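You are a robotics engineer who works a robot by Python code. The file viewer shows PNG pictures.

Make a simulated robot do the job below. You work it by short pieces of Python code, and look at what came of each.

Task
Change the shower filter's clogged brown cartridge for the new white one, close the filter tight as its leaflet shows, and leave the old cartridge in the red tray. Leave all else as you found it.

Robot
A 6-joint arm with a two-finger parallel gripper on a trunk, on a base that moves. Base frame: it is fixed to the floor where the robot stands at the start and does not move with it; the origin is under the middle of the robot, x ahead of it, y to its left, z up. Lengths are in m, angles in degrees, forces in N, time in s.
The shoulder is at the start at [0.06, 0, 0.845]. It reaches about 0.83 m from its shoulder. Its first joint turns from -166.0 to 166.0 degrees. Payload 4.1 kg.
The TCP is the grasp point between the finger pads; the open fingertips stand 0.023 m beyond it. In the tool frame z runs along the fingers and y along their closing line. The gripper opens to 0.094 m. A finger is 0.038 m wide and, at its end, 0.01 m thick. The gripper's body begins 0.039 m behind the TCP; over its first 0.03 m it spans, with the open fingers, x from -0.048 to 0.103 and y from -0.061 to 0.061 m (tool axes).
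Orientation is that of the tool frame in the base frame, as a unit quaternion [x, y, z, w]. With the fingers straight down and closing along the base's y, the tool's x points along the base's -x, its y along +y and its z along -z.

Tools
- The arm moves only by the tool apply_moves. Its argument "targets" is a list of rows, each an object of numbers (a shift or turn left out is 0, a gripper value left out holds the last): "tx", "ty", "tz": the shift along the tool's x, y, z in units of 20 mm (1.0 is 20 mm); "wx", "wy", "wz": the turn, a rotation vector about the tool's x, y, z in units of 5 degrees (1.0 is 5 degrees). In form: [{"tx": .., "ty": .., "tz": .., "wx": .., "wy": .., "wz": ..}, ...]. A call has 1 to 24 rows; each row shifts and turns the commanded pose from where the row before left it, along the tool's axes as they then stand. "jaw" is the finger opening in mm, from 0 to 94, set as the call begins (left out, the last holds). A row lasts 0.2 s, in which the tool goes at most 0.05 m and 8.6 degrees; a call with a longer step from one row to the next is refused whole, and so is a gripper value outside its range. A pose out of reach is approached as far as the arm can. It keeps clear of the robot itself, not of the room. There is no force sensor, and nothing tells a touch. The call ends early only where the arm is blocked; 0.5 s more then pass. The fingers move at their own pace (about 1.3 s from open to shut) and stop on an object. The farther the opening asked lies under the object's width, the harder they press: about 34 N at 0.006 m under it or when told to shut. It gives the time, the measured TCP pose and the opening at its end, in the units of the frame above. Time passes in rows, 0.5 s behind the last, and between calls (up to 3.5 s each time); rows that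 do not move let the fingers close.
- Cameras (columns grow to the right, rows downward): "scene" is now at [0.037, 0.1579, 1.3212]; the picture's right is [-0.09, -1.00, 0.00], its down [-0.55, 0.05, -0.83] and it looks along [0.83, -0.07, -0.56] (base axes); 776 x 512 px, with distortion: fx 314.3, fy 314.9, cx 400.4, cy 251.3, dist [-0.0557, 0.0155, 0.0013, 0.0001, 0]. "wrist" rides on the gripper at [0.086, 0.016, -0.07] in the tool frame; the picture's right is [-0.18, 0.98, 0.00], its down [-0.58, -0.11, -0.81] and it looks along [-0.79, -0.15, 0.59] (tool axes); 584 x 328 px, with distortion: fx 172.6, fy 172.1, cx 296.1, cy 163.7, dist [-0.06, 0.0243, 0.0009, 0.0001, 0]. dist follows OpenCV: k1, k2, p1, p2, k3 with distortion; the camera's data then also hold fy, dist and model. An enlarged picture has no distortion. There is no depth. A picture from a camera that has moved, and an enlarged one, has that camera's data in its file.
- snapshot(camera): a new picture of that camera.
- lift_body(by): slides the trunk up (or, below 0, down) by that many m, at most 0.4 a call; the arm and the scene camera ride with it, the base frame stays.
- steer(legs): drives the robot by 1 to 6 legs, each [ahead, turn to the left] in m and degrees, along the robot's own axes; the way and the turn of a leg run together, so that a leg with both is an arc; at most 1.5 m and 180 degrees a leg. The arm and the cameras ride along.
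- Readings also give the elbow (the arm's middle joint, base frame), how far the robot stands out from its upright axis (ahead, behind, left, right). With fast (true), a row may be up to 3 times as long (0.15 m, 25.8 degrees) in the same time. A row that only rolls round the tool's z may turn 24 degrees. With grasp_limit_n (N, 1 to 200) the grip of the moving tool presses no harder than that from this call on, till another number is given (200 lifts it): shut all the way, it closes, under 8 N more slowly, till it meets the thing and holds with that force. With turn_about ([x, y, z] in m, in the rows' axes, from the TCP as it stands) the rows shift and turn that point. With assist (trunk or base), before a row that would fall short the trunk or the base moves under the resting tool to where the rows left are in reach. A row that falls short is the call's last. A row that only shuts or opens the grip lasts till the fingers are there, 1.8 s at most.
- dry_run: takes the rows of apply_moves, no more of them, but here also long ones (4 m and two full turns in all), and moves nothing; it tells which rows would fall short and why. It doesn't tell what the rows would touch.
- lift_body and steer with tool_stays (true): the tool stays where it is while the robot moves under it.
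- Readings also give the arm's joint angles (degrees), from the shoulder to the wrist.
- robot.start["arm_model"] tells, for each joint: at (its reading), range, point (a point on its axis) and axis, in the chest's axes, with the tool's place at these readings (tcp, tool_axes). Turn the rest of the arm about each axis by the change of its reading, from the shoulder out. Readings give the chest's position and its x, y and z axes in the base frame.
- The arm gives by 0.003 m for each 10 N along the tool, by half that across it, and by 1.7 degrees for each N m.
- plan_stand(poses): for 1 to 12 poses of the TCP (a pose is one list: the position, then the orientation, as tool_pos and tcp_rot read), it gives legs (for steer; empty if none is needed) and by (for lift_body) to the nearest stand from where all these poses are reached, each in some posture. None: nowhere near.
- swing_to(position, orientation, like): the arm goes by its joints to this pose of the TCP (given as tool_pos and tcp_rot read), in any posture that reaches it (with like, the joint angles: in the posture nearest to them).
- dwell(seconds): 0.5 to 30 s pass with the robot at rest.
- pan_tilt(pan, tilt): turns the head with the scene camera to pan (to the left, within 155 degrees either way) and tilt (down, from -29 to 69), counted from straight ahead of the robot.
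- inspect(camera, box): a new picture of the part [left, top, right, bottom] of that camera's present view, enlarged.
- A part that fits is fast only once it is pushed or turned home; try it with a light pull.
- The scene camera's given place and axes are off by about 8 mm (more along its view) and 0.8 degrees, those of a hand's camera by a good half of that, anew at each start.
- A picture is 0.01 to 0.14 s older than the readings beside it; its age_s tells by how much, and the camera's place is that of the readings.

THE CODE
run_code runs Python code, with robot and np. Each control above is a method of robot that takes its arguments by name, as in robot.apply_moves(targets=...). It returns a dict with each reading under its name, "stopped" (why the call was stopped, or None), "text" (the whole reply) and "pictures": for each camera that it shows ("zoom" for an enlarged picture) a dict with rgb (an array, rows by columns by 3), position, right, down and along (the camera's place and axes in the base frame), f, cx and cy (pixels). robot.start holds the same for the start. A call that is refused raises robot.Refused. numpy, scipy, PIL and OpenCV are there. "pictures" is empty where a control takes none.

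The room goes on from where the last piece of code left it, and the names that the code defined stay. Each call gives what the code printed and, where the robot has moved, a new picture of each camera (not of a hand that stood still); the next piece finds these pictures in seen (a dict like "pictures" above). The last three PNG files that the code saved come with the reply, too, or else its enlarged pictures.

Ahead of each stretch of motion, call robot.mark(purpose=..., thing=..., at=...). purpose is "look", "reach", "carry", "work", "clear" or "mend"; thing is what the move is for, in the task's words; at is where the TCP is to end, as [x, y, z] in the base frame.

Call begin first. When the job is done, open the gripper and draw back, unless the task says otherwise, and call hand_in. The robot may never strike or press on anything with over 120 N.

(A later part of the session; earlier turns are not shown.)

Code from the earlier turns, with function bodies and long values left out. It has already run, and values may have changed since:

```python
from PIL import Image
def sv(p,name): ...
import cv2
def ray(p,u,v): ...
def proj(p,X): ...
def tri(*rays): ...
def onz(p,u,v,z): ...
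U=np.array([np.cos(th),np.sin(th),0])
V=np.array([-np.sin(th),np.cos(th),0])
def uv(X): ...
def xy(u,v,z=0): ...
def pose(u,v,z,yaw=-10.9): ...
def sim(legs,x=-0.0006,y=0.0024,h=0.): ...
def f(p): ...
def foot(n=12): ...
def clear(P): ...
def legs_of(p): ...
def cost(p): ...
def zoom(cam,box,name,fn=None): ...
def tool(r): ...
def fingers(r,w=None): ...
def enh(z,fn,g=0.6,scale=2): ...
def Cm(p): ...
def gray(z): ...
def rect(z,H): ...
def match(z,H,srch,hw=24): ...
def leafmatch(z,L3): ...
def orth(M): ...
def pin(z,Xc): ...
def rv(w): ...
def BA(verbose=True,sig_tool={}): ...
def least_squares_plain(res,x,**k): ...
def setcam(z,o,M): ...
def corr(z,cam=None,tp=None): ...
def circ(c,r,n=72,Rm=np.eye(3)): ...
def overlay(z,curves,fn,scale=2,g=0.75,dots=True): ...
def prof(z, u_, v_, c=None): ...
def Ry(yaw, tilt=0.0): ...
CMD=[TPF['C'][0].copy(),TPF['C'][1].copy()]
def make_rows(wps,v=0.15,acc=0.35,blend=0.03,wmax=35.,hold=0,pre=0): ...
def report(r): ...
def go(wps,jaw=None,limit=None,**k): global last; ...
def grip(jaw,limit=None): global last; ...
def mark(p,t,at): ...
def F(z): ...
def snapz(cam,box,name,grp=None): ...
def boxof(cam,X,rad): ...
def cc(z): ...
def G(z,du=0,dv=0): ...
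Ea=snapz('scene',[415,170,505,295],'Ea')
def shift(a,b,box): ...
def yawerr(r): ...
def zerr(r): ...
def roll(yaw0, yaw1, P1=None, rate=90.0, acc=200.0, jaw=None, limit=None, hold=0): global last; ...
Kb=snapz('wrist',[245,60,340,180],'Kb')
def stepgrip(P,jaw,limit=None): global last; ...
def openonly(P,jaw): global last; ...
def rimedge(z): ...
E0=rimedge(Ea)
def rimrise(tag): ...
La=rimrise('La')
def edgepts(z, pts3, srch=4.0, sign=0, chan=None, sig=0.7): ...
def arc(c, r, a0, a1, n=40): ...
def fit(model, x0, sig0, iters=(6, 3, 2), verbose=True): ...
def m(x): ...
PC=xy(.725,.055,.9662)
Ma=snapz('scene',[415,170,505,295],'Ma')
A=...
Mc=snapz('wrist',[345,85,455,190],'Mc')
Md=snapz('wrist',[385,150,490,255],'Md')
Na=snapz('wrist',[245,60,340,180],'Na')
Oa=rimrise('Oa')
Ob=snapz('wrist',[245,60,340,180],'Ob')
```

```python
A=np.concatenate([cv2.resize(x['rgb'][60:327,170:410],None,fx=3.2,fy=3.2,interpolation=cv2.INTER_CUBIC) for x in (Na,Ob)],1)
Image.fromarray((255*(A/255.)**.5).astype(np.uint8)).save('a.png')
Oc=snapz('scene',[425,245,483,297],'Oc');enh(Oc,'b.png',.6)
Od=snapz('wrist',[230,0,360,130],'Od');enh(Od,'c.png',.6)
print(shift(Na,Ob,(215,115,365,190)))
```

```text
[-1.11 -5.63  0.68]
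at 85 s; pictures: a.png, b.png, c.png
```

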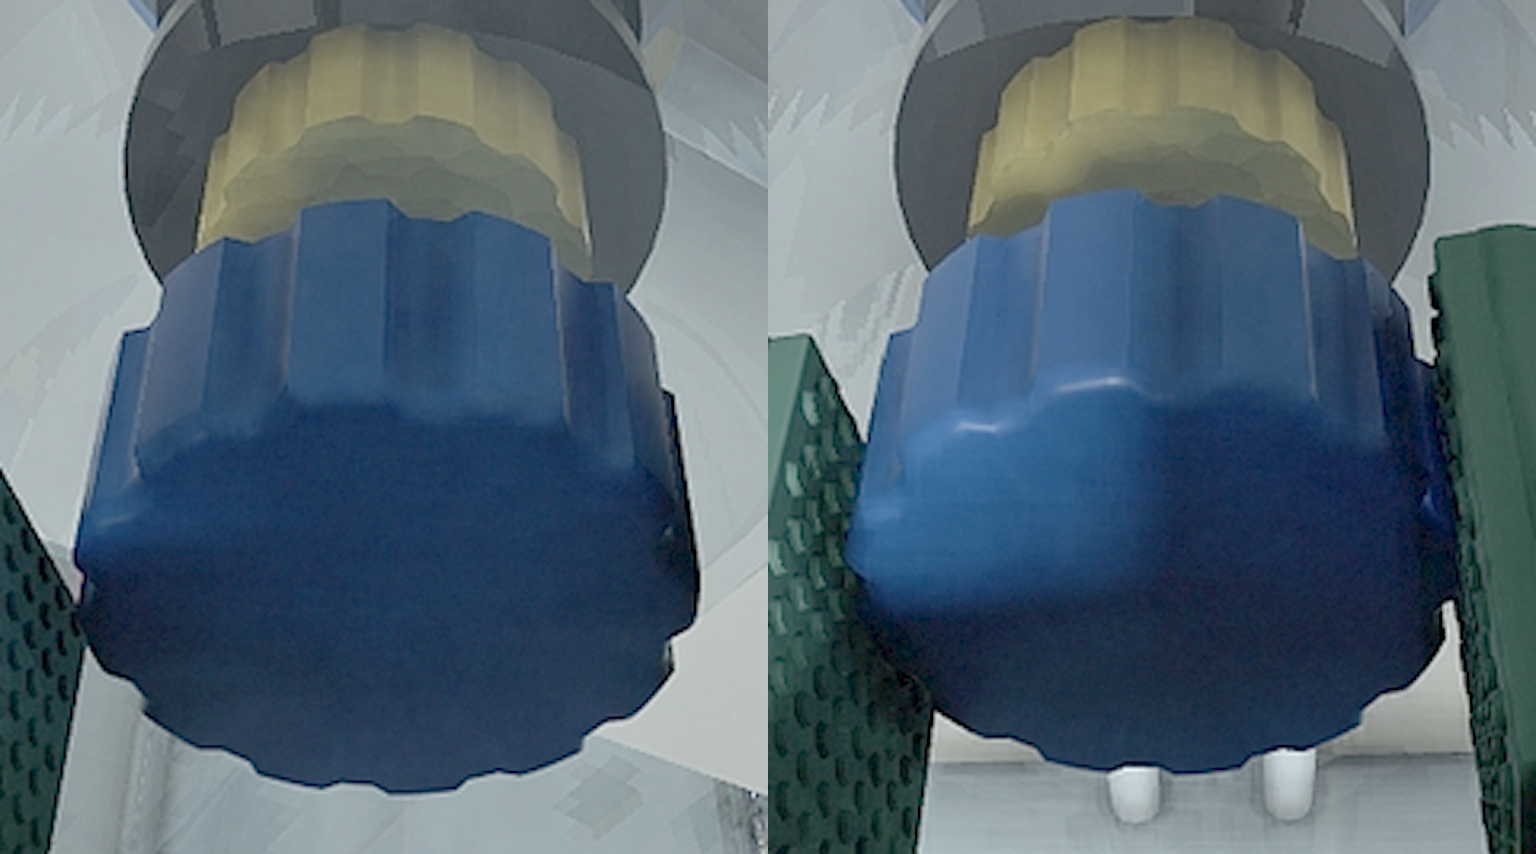

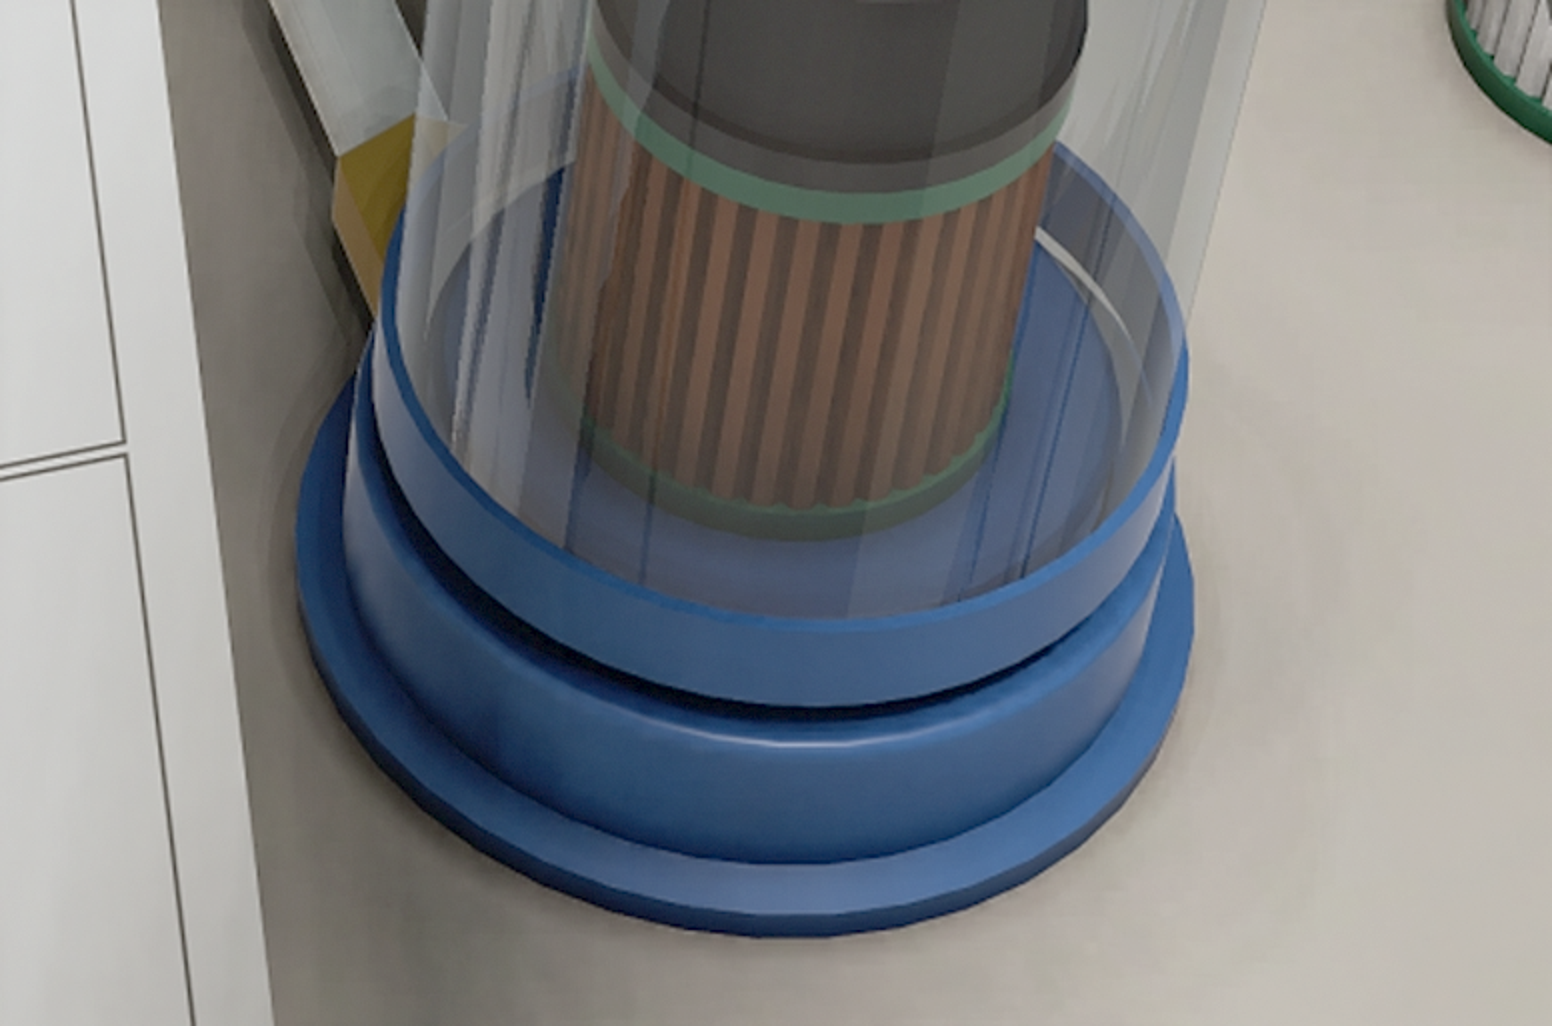

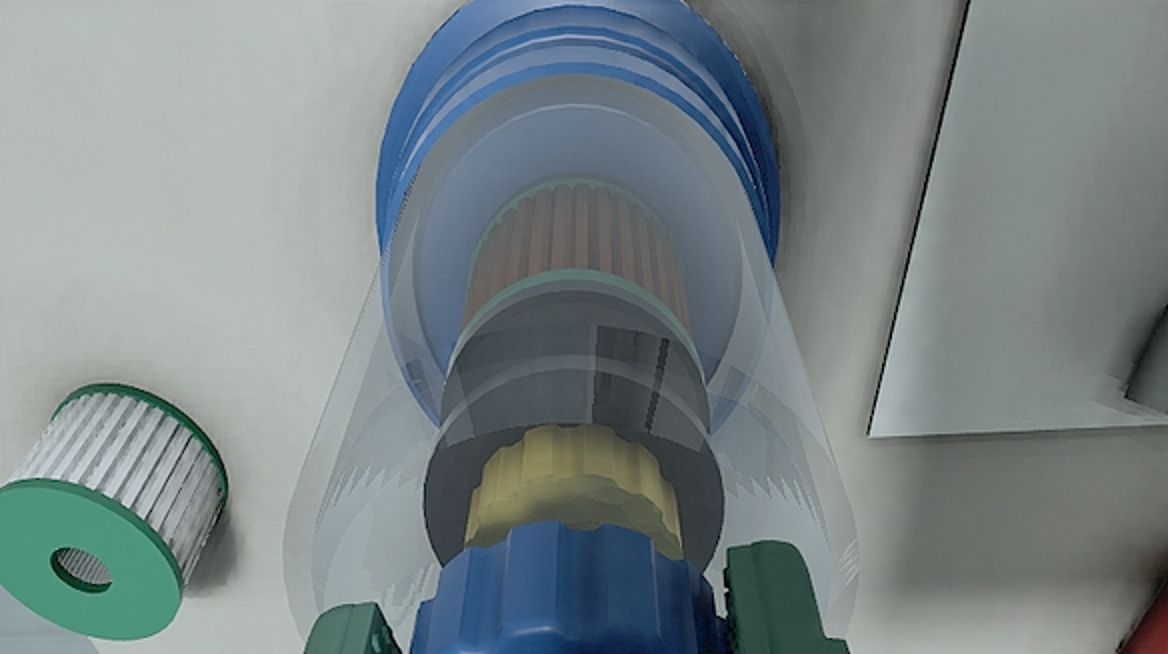

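```python
AX=np.array([.8847,.0333])
def mrim(z):
    def m(x):
        b=np.array([AX[0]+x[0],AX[1]+x[1],0])
        c=b+[x[2],x[3],x[4]]
        def tl(P): 
            P=P.copy();P[:,2]+=((P-c)@U)*x[5]*20+((P-c)@V)*x[6]*20;return P
        return [(z,arc(b+[0,0,.8001],.0578,77,227)),(z,arc(b+[0,0,.8298],.0499,110,200)),(z,tl(arc(c,.0508,40,100,20))),(z,tl(arc(c,.0508,200,300,20))),(z,tl(arc(c,.0508,100,200,30))),(z,tl(arc(c-[0,0,.0145],.0508,110,200,30)))]
    return m
for nm,z,h in (('start',Ea,0.0003),('free',La,.0102),('after',Ma,.0062),('now',Oa,.0062)):
    z=corr(z);m=mrim(z);x=fit(m,[0,0,0,0,.8443+h,0,0],np.array([.002,.002,.001,.001,.003,.001,.001]),iters=(2,1.5,1.5));print(nm,(x*1e3).round(2),'tilt deg',np.degrees(x[5:]*20).round(2))
overlay(corr(Oc),[c for _,c in m(x)],'a.png')
A=np.concatenate([cv2.resize(x['rgb'][190:260,335:455],None,fx=6,fy=6,interpolation=cv2.INTER_CUBIC) for x in (Ma,Oa)],1)
Image.fromarray((255*(A/255.)**.5).astype(np.uint8)).save('b.png')
```

```text
edges [40, 35, 15, 9, 17, 28] median px 0.16
start [  0.02   0.27   1.23  -1.8  843.9    0.48  -1.25] tilt deg [ 0.55 -1.43]
edges [40, 38, 14, 20, 14, 30] median px 0.13
free [ -0.01   0.32   7.02  -5.87 844.67   0.02   0.53] tilt deg [0.02 0.6 ]
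edges [40, 26, 17, 20, 30, 30] median px 0.16
after [  0.01   0.14   6.97  -5.31 840.94  -0.13   0.15] tilt deg [-0.15  0.17]
edges [40, 31, 14, 20, 20, 30] median px 0.15
now [ -0.02   0.26   7.43  -5.83 840.32  -0.01   0.27] tilt deg [-0.01  0.31]
at 85 s; pictures: a.png, b.png
```

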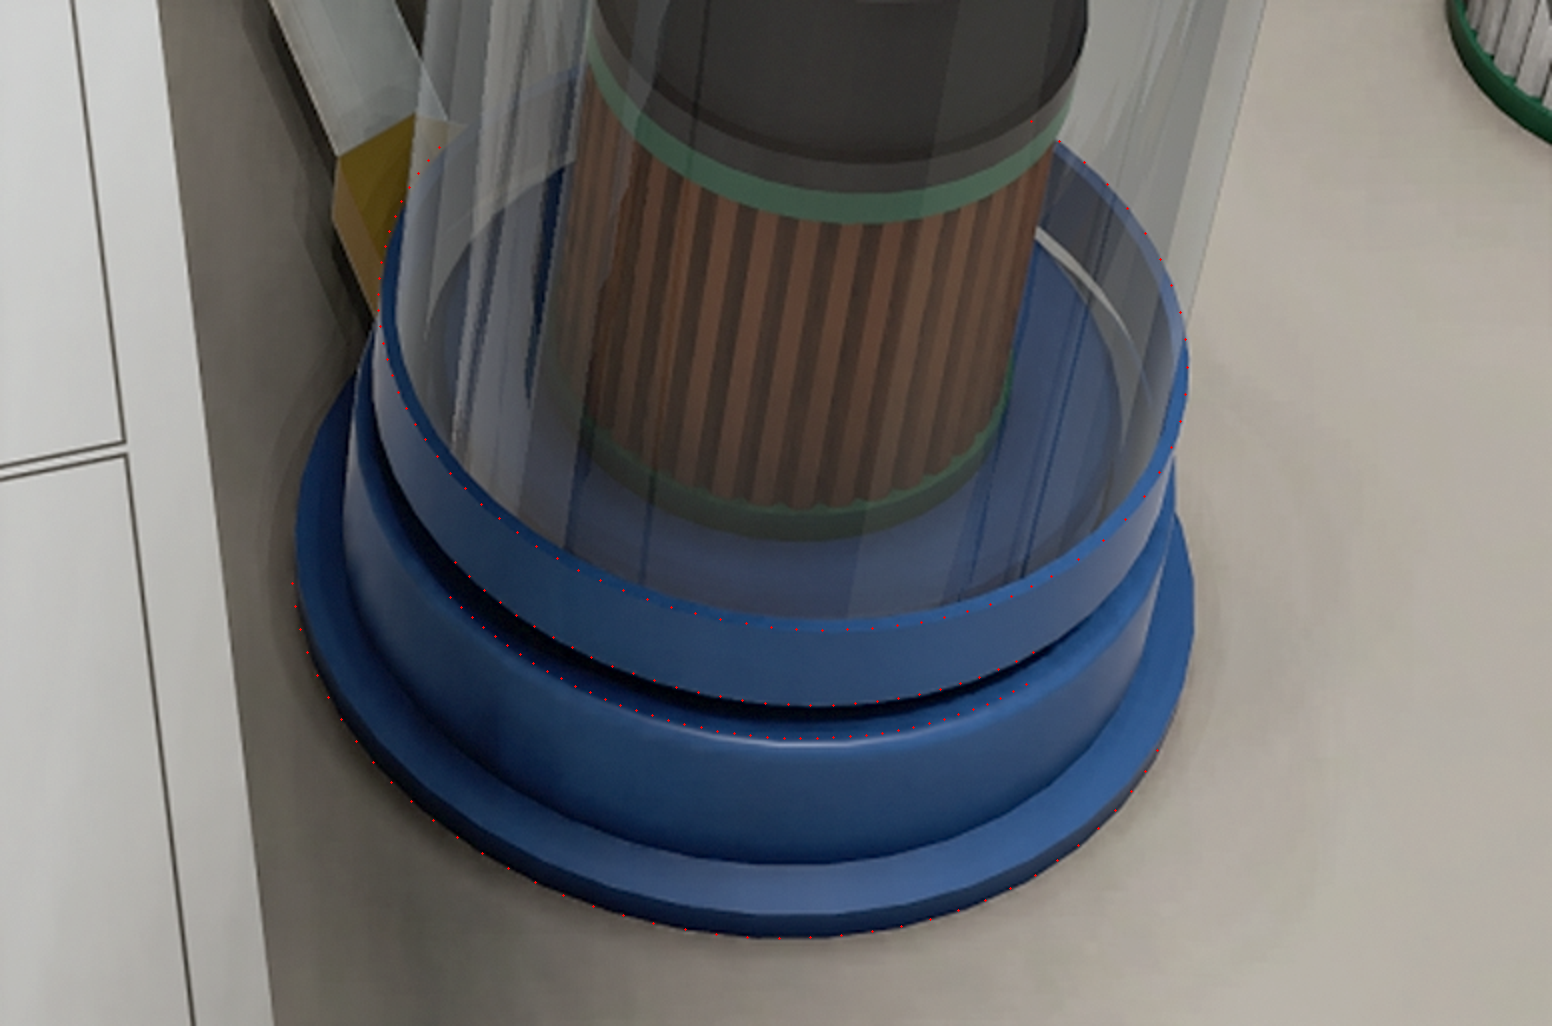

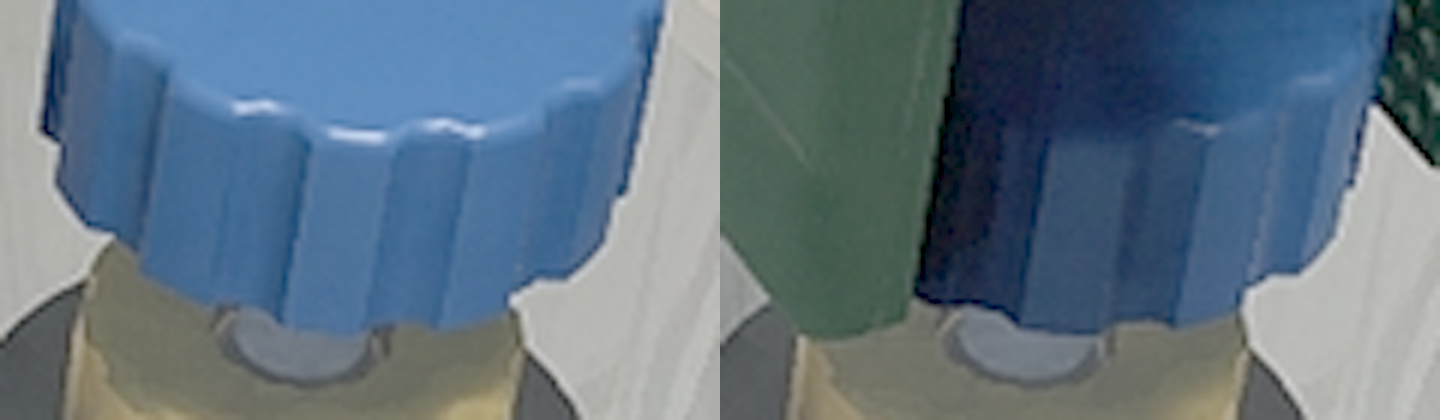

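```python
roll(10,8.9,G(1.0105),rate=3,acc=20)
Pa=rimrise('Pa');enh(Pa,'a.png',.8)
Pb=snapz('wrist',[245,60,340,180],'Pb');print('knob in hand',shift(Ob,Pb,(215,115,365,190)))
```

```text
t 86.1 cmd [0.8845 0.0325 1.0105] uv [0.8624 0.1992 1.0105] meas-cmd mm [ 0.4  0.4 -1.8] deg [ 0.11 -0.12  0.28] jaw 0.0502 q [15.4, 14.9, 0.0, 95.1, 0.2, 70.0, -23.0] chest z 0.9743 stopped None
rim rise mm 12.41
knob in hand [-0.23 -0.16  0.81]
at 86 s; pictures: scene, wrist, a.png
```

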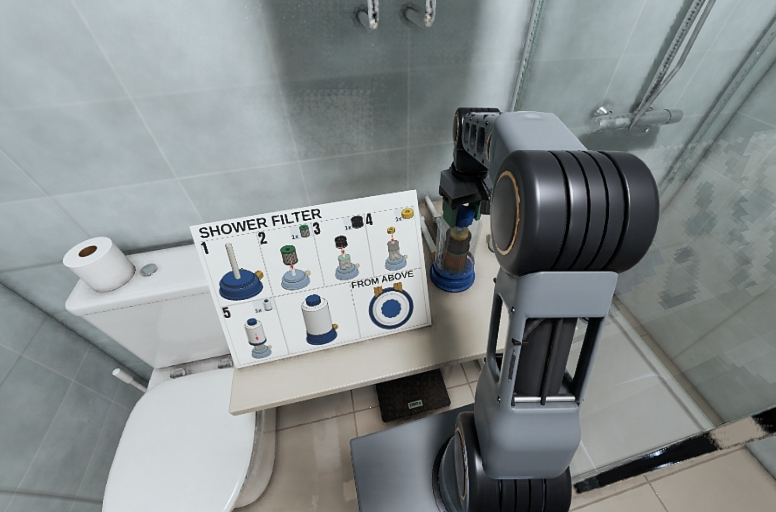

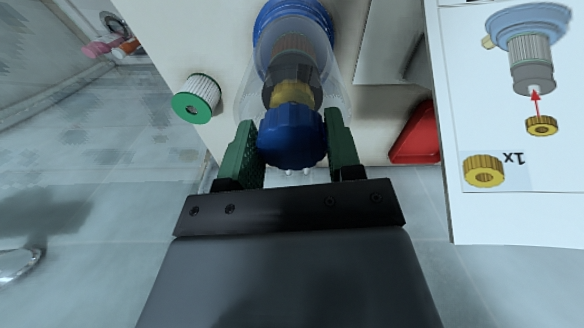

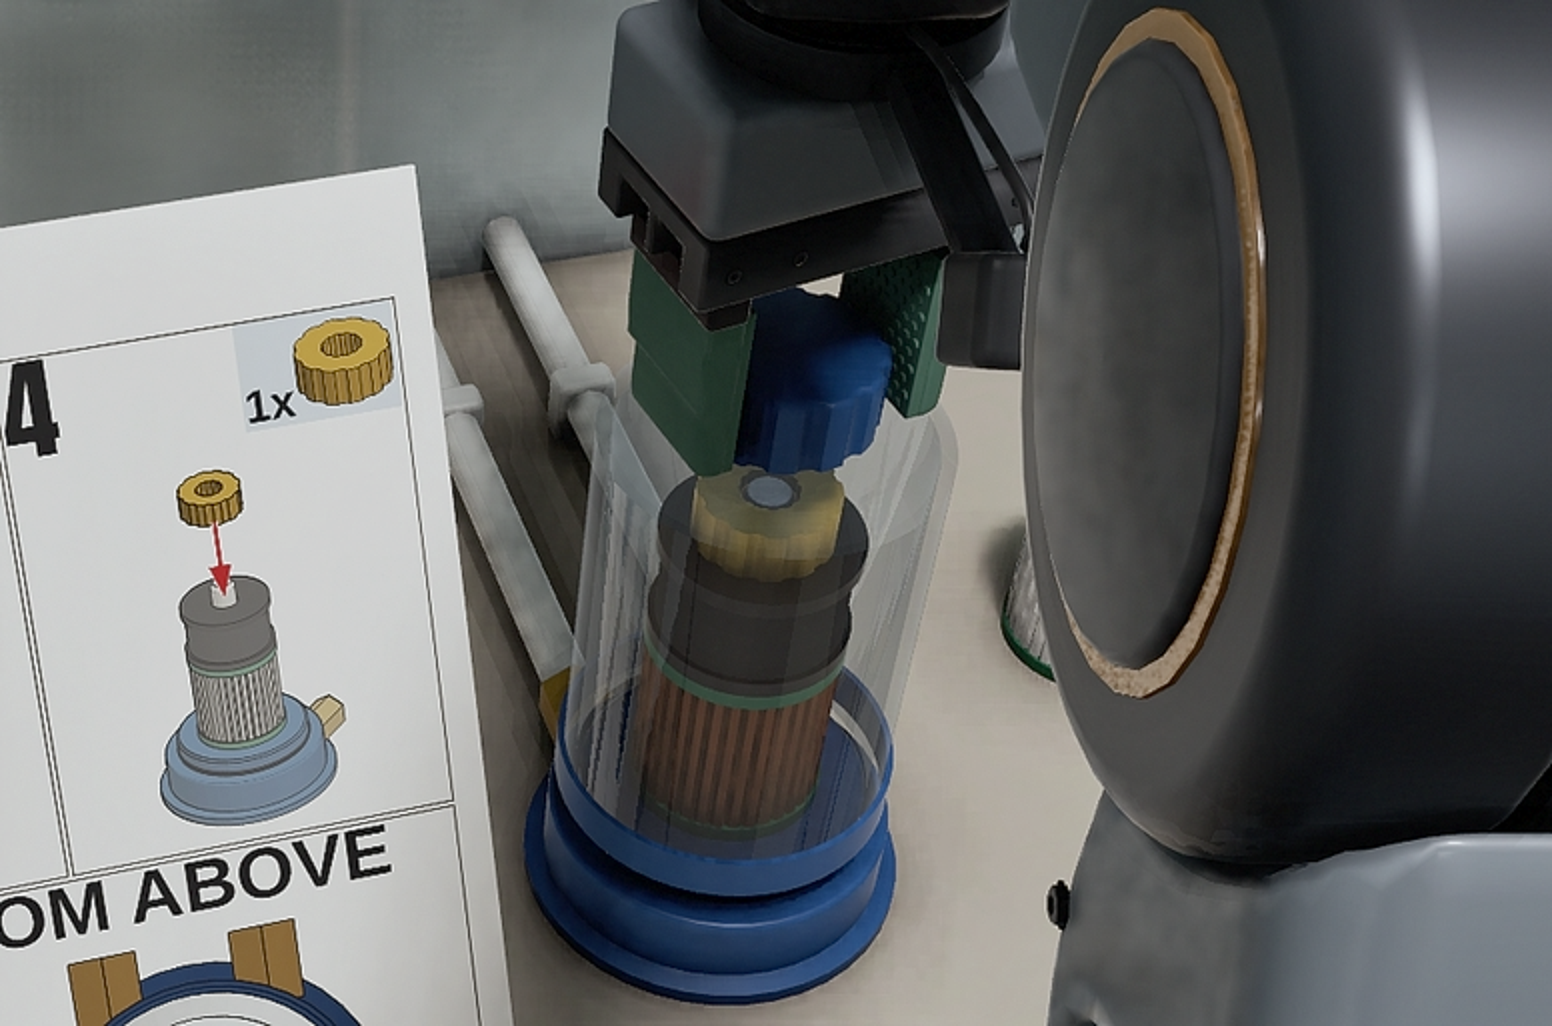

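```python
mark('carry','filter cover',xy(.725,.055,.968))
go([(G(1.0225),)],v=.025)
Qa=snapz('scene',[415,170,505,295],'Qa');enh(Qa,'a.png',.8)
Qb=snapz('wrist',[245,60,340,180],'Qb');print('knob in hand',shift(Pb,Qb,(215,115,365,190)))
```

```text
t 87.1 cmd [0.8845 0.0325 1.0225] uv [0.8624 0.1992 1.0225] meas-cmd mm [ 1.  -0.7  0.8] deg [ 0.11 -0.12  0.28] jaw 0.0502 q [15.5, 14.3, 0.0, 93.5, 0.2, 72.2, -23.0] chest z 0.9743 stopped None
knob in hand [-0.24 -0.02  0.61]
at 87 s; pictures: scene, wrist, a.png
```

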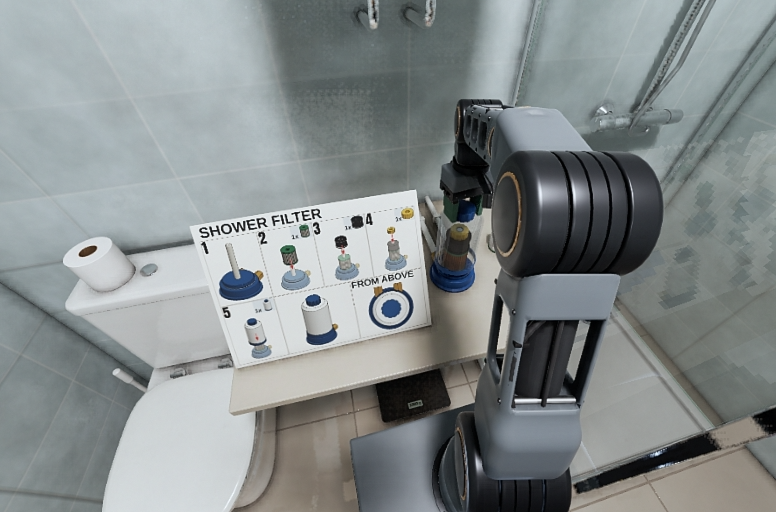

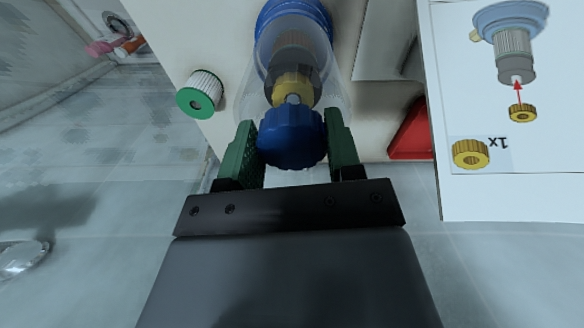

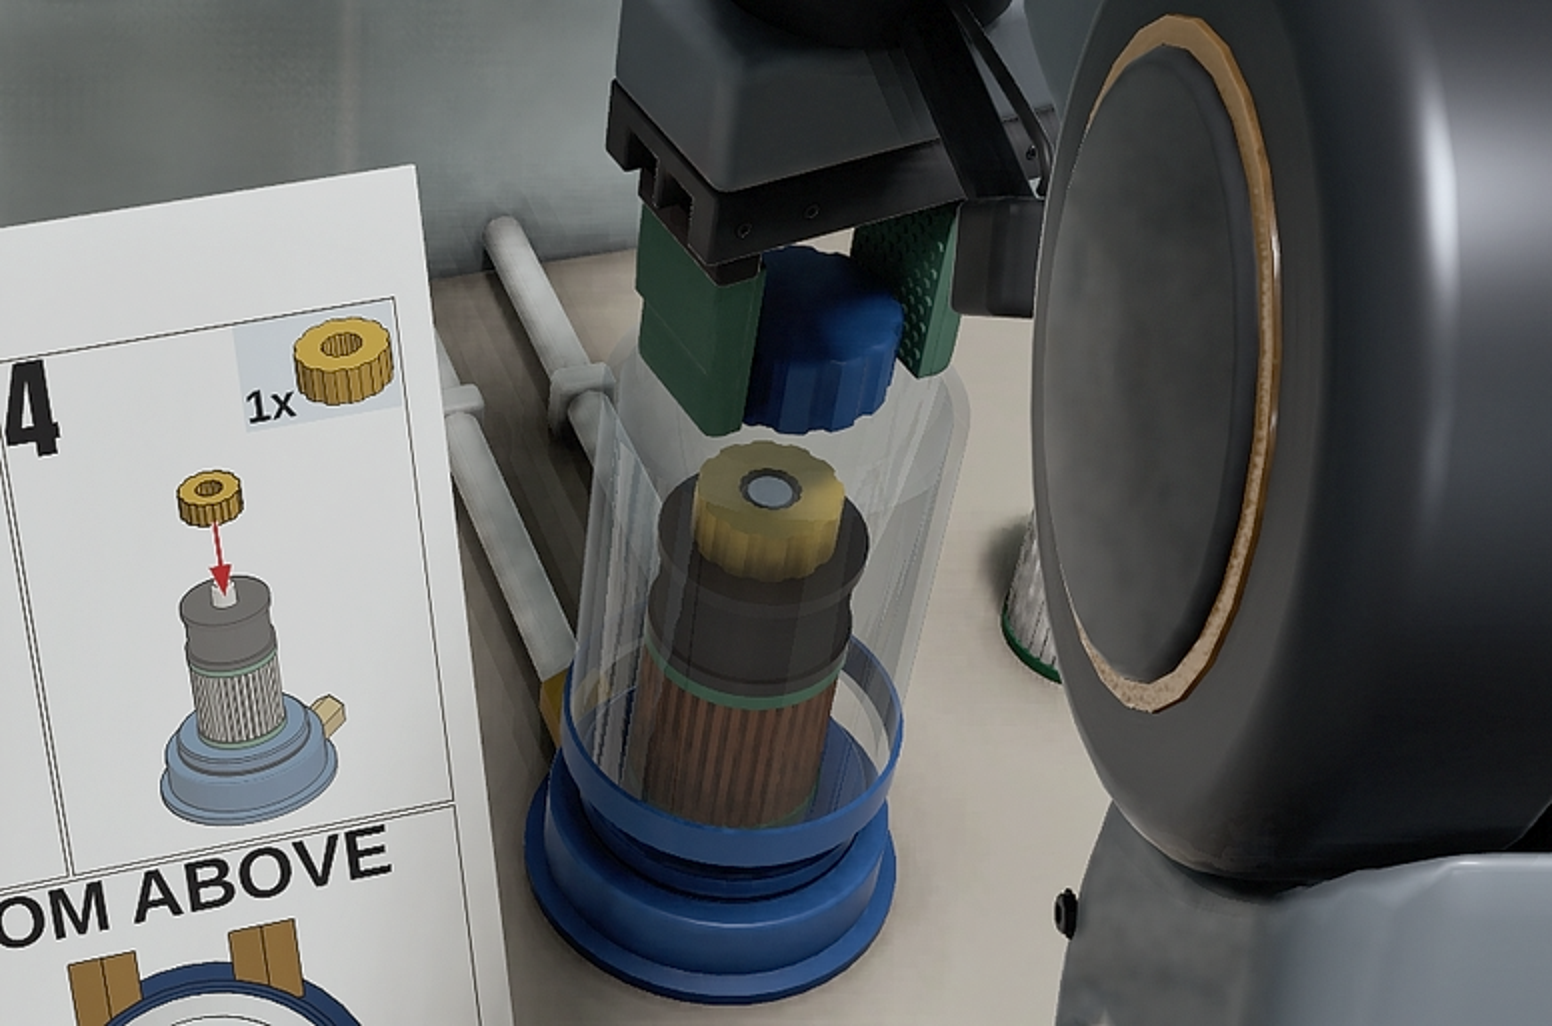

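```python
PC=xy(.725,.055,.9682)
r=go([(G(1.152),)],v=.1)
Ra=snapz('scene',[415,170,505,295],'Ra');enh(Ra,'a.png',.8)
if r['gripper_width']>.048 and not r['stopped']:
    r=go([(PC+[0,0,.183],),(PC+[0,0,.008],)],v=.14,blend=.05)
    if not r['stopped']: r=go([(PC,)],v=.02)
Rb=snapz('wrist',[200,0,460,190],'Rb');enh(Rb,'b.png',.7)
```

```text
t 89.0 cmd [0.8845 0.0325 1.152 ] uv [0.8624 0.1992 1.152 ] meas-cmd mm [-0.9 -0.2  0.2] deg [ 0.11 -0.12  0.28] jaw 0.0502 q [15.5, 13.9, 0.0, 72.1, 0.2, 94.1, -22.9] chest z 0.9743 stopped None
t 92.7 cmd [ 0.7223 -0.0831  0.9762] uv [0.725  0.055  0.9762] meas-cmd mm [-1.3 -2.  -0.7] deg [ 0.11 -0.12  0.28] jaw 0.0502 q [42.4, 6.9, 0.0, 111.6, 0.2, 61.7, -49.9] chest z 0.9743 stopped None
t 93.7 cmd [ 0.7223 -0.0831  0.9682] uv [0.725  0.055  0.9682] meas-cmd mm [ 1.2 -0.9  0.7] deg [ 0.11 -0.12  0.28] jaw 0.0502 q [42.3, 7.4, 0.0, 112.2, 0.2, 60.3, -49.8] chest z 0.9744 stopped None
at 94 s; pictures: scene, wrist, a.png, b.png
```

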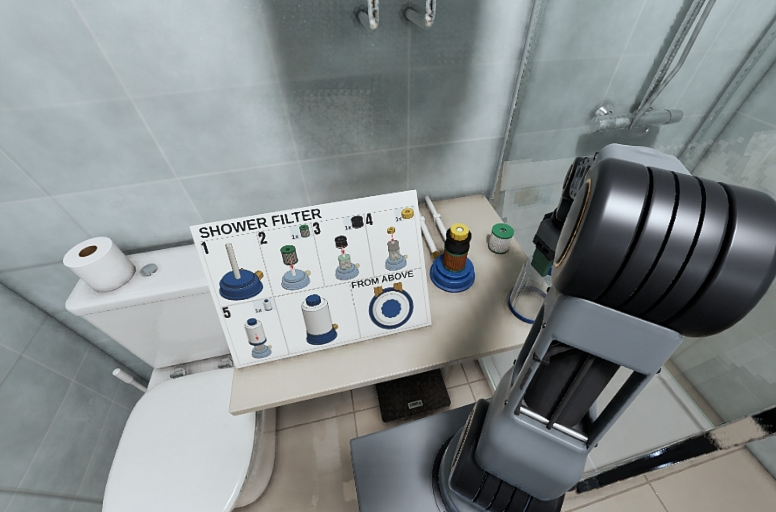

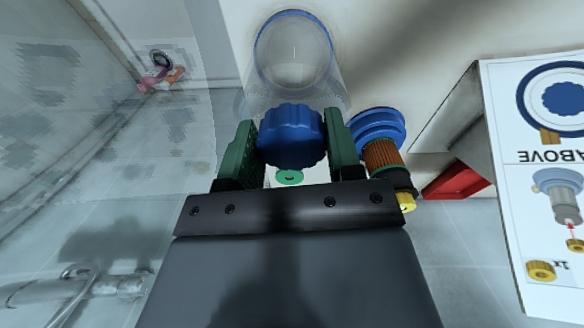

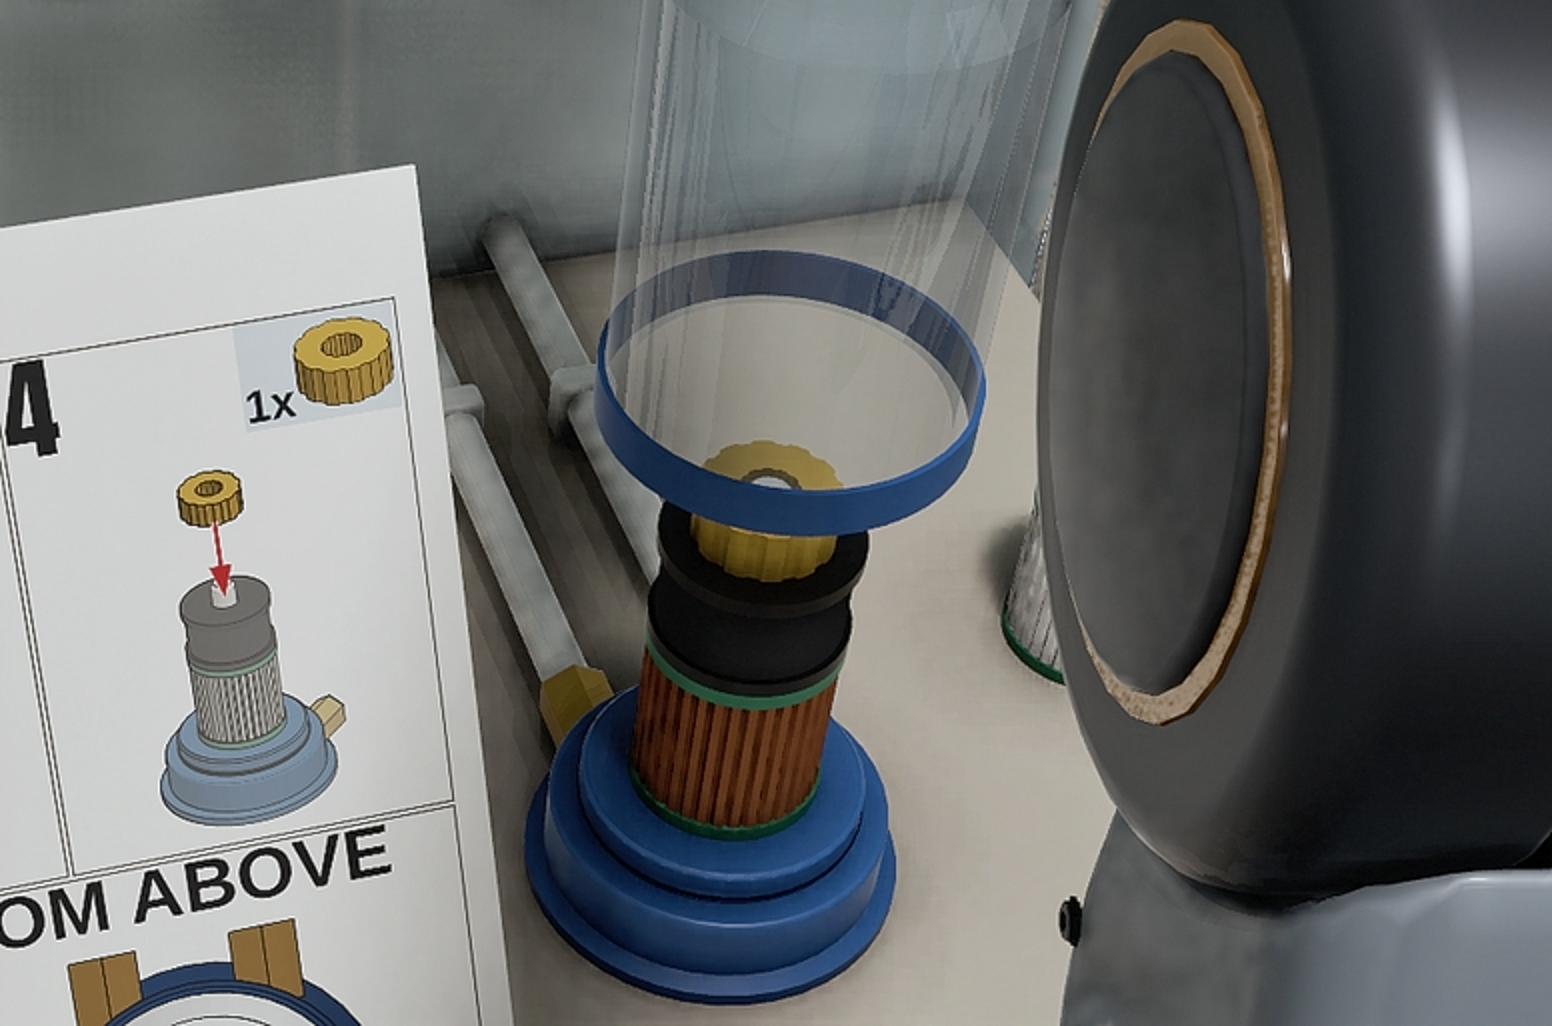

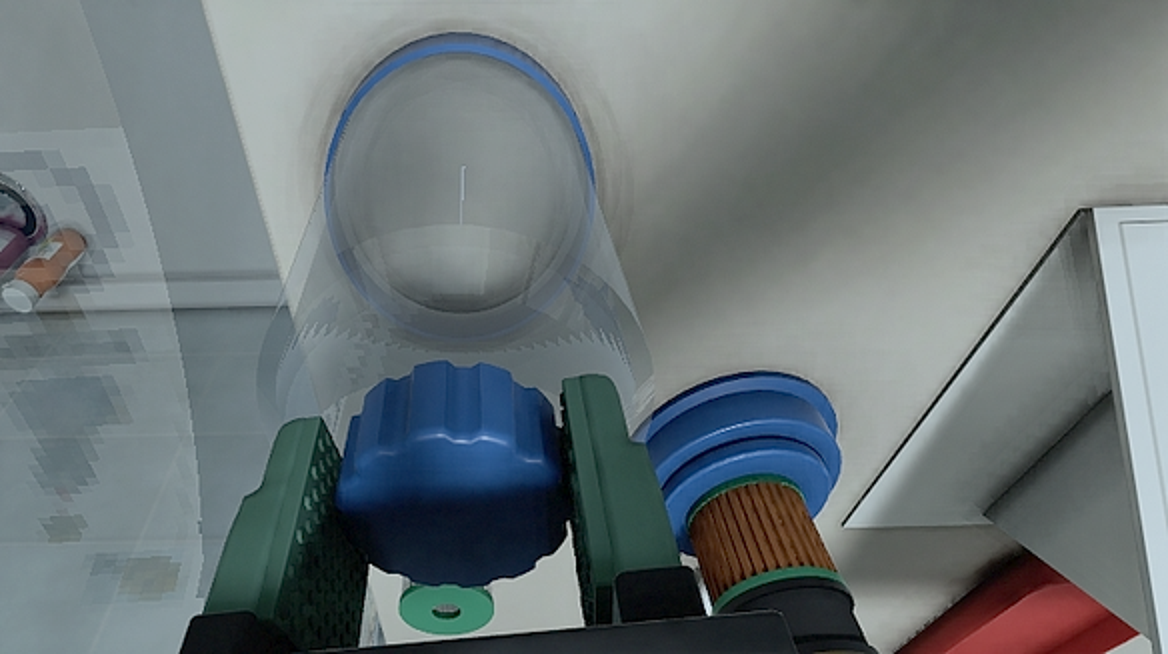

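```python
REF=snapz('scene',[415,170,505,295],'REF','R');REF2=snapz('scene',[432,215,484,275],'REF2','R');REFw=snapz('wrist',[345,100,440,225],'REFw','R')
zs=corr(REF2)
def mst(x):
    c=lambda z:[x[0],x[1],z]
    return [(zs,arc(c(x[2]),.0283,100,215)),(zs,arc(c(x[3]),.0283,100,215)),(zs,arc(c(x[4]),.0283,100,215)),(zs,arc(c(x[5]),.0283,230,300,20)),(zs,arc(c(x[5]),.0283,0,90,20)),(zs,arc(c(x[6]),x[7],0,360)),(zs,arc(c(x[8]),x[9],0,360))]
x=fit(mst,[*AX,.8412,.8972,.9012,.9365,.953,.0088,.952,.0058],np.array([.0002,.0002,.002,.002,.002,.002,.002,.002,.002,.002]),iters=(3,2,2));print(x)
overlay(zs,[c for _,c in mst(x)]+[circ([*AX,.937],.0195),circ([*AX,.953],.0195)],'a.png',g=.6)
enh(REF2,'b.png',.6)
```

```text
edges [40, 40, 40, 3, 4, 12, 18] median px 0.27
[0.8847 0.0334 0.8412 0.8982 0.9032 0.9365 0.9527 0.0083 0.9535 0.006 ]
at 94 s; pictures: a.png, b.png
```

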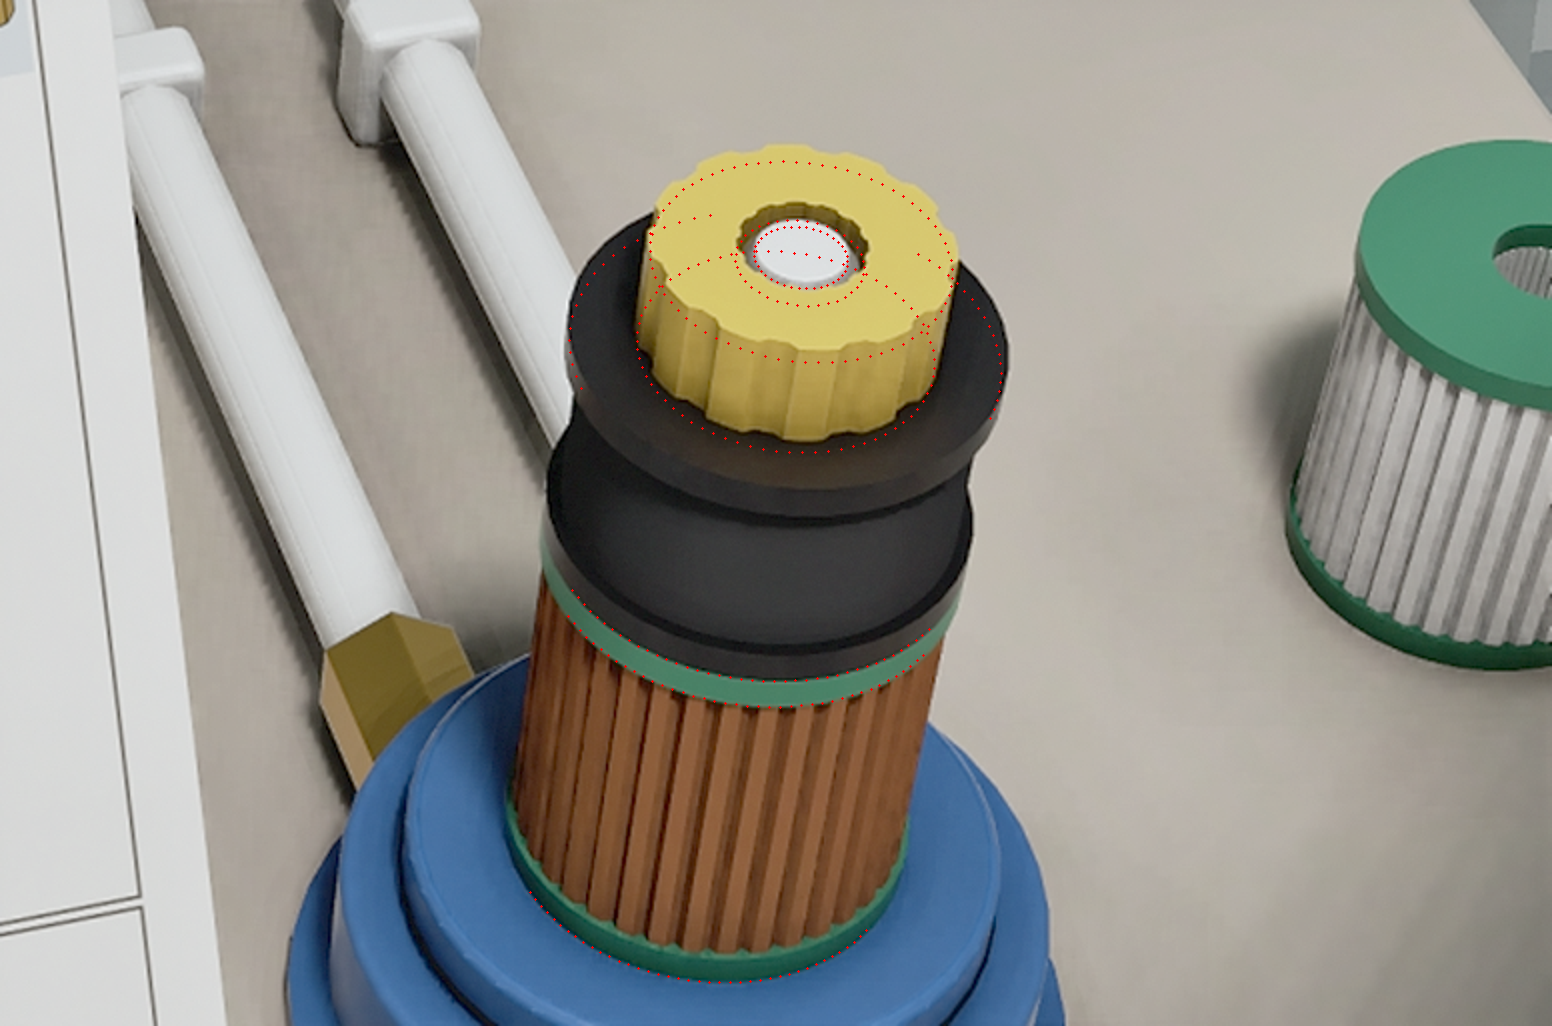

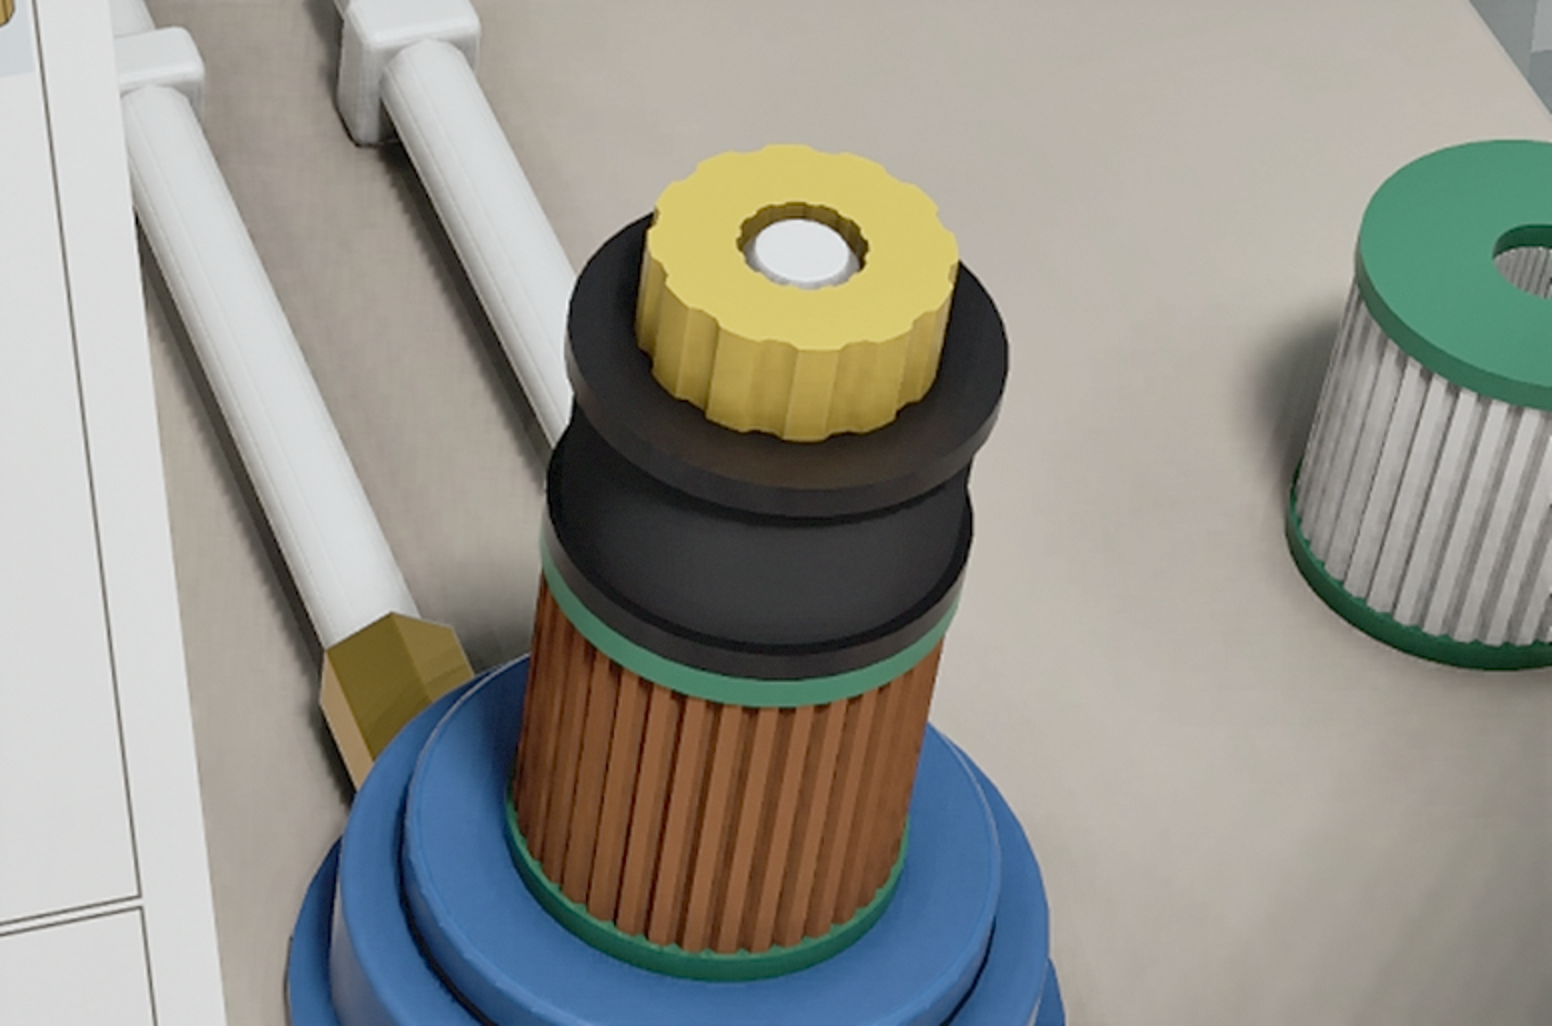

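```python
mark('clear','filter cover',PC+[0,0,.05])
grip(64)
COVER=(CMD[0].copy(),CMD[1].copy())
mark('reach','yellow nut',G(.9642))
r=go([(PC+[0,0,.058],Ry(0)),(G(1.018),Ry(-40)),(G(.9642),Ry(-40))],v=.14,blend=[.02,.025])
Sa=snapz('wrist',[245,70,340,180],'Sa');Sb=snapz('scene',[415,190,545,330],'Sb')
zw=cc(Sa)
def mnut(x):
    c=lambda z:[AX[0]+x[0],AX[1]+x[1],z+x[2]]
    return [(zw,arc(c(.9555),.0083,0,360)),(zw,arc(c(.9535),.006,0,360)),(zw,arc(c(.939),.0283,20,260))]
x=fit(mnut,[0,0,0],np.array([.002,.002,.001]),iters=(5,3,2));print(x*1e3, 'axis - tcp (u,v) mm',uv([*(AX+x[:2]-CMD[0][:2]),0])*1e3)
overlay(zw,[c for _,c in mnut(x)],'a.png',g=.6);enh(Sb,'b.png',.7)
```

```text
t 94.5 cmd [ 0.7223 -0.0831  0.9682] uv [0.725  0.055  0.9682] meas-cmd mm [ 0.4 -2.2 -1. ] deg [ 0.23 -0.12  0.28] jaw 0.0643 q [42.3, 7.6, 0.0, 112.2, 0.2, 60.3, -49.8] chest z 0.9743 stopped None
t 97.8 cmd [0.8845 0.0325 0.9642] uv [0.8624 0.1992 0.9642] meas-cmd mm [ 0.  -2.7 -2.3] deg [ 0.    0.   -0.03] jaw 0.0643 q [15.7, 17.6, 0.0, 99.7, 0.0, 62.8, 26.1] chest z 0.9743 stopped None
edges [16, 40, 38] median px 0.29
[-1.1023  2.9334  4.3798] axis - tcp (u,v) mm [-1.5714  3.5002  0.    ]
at 98 s; pictures: scene, wrist, a.png, b.png
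```

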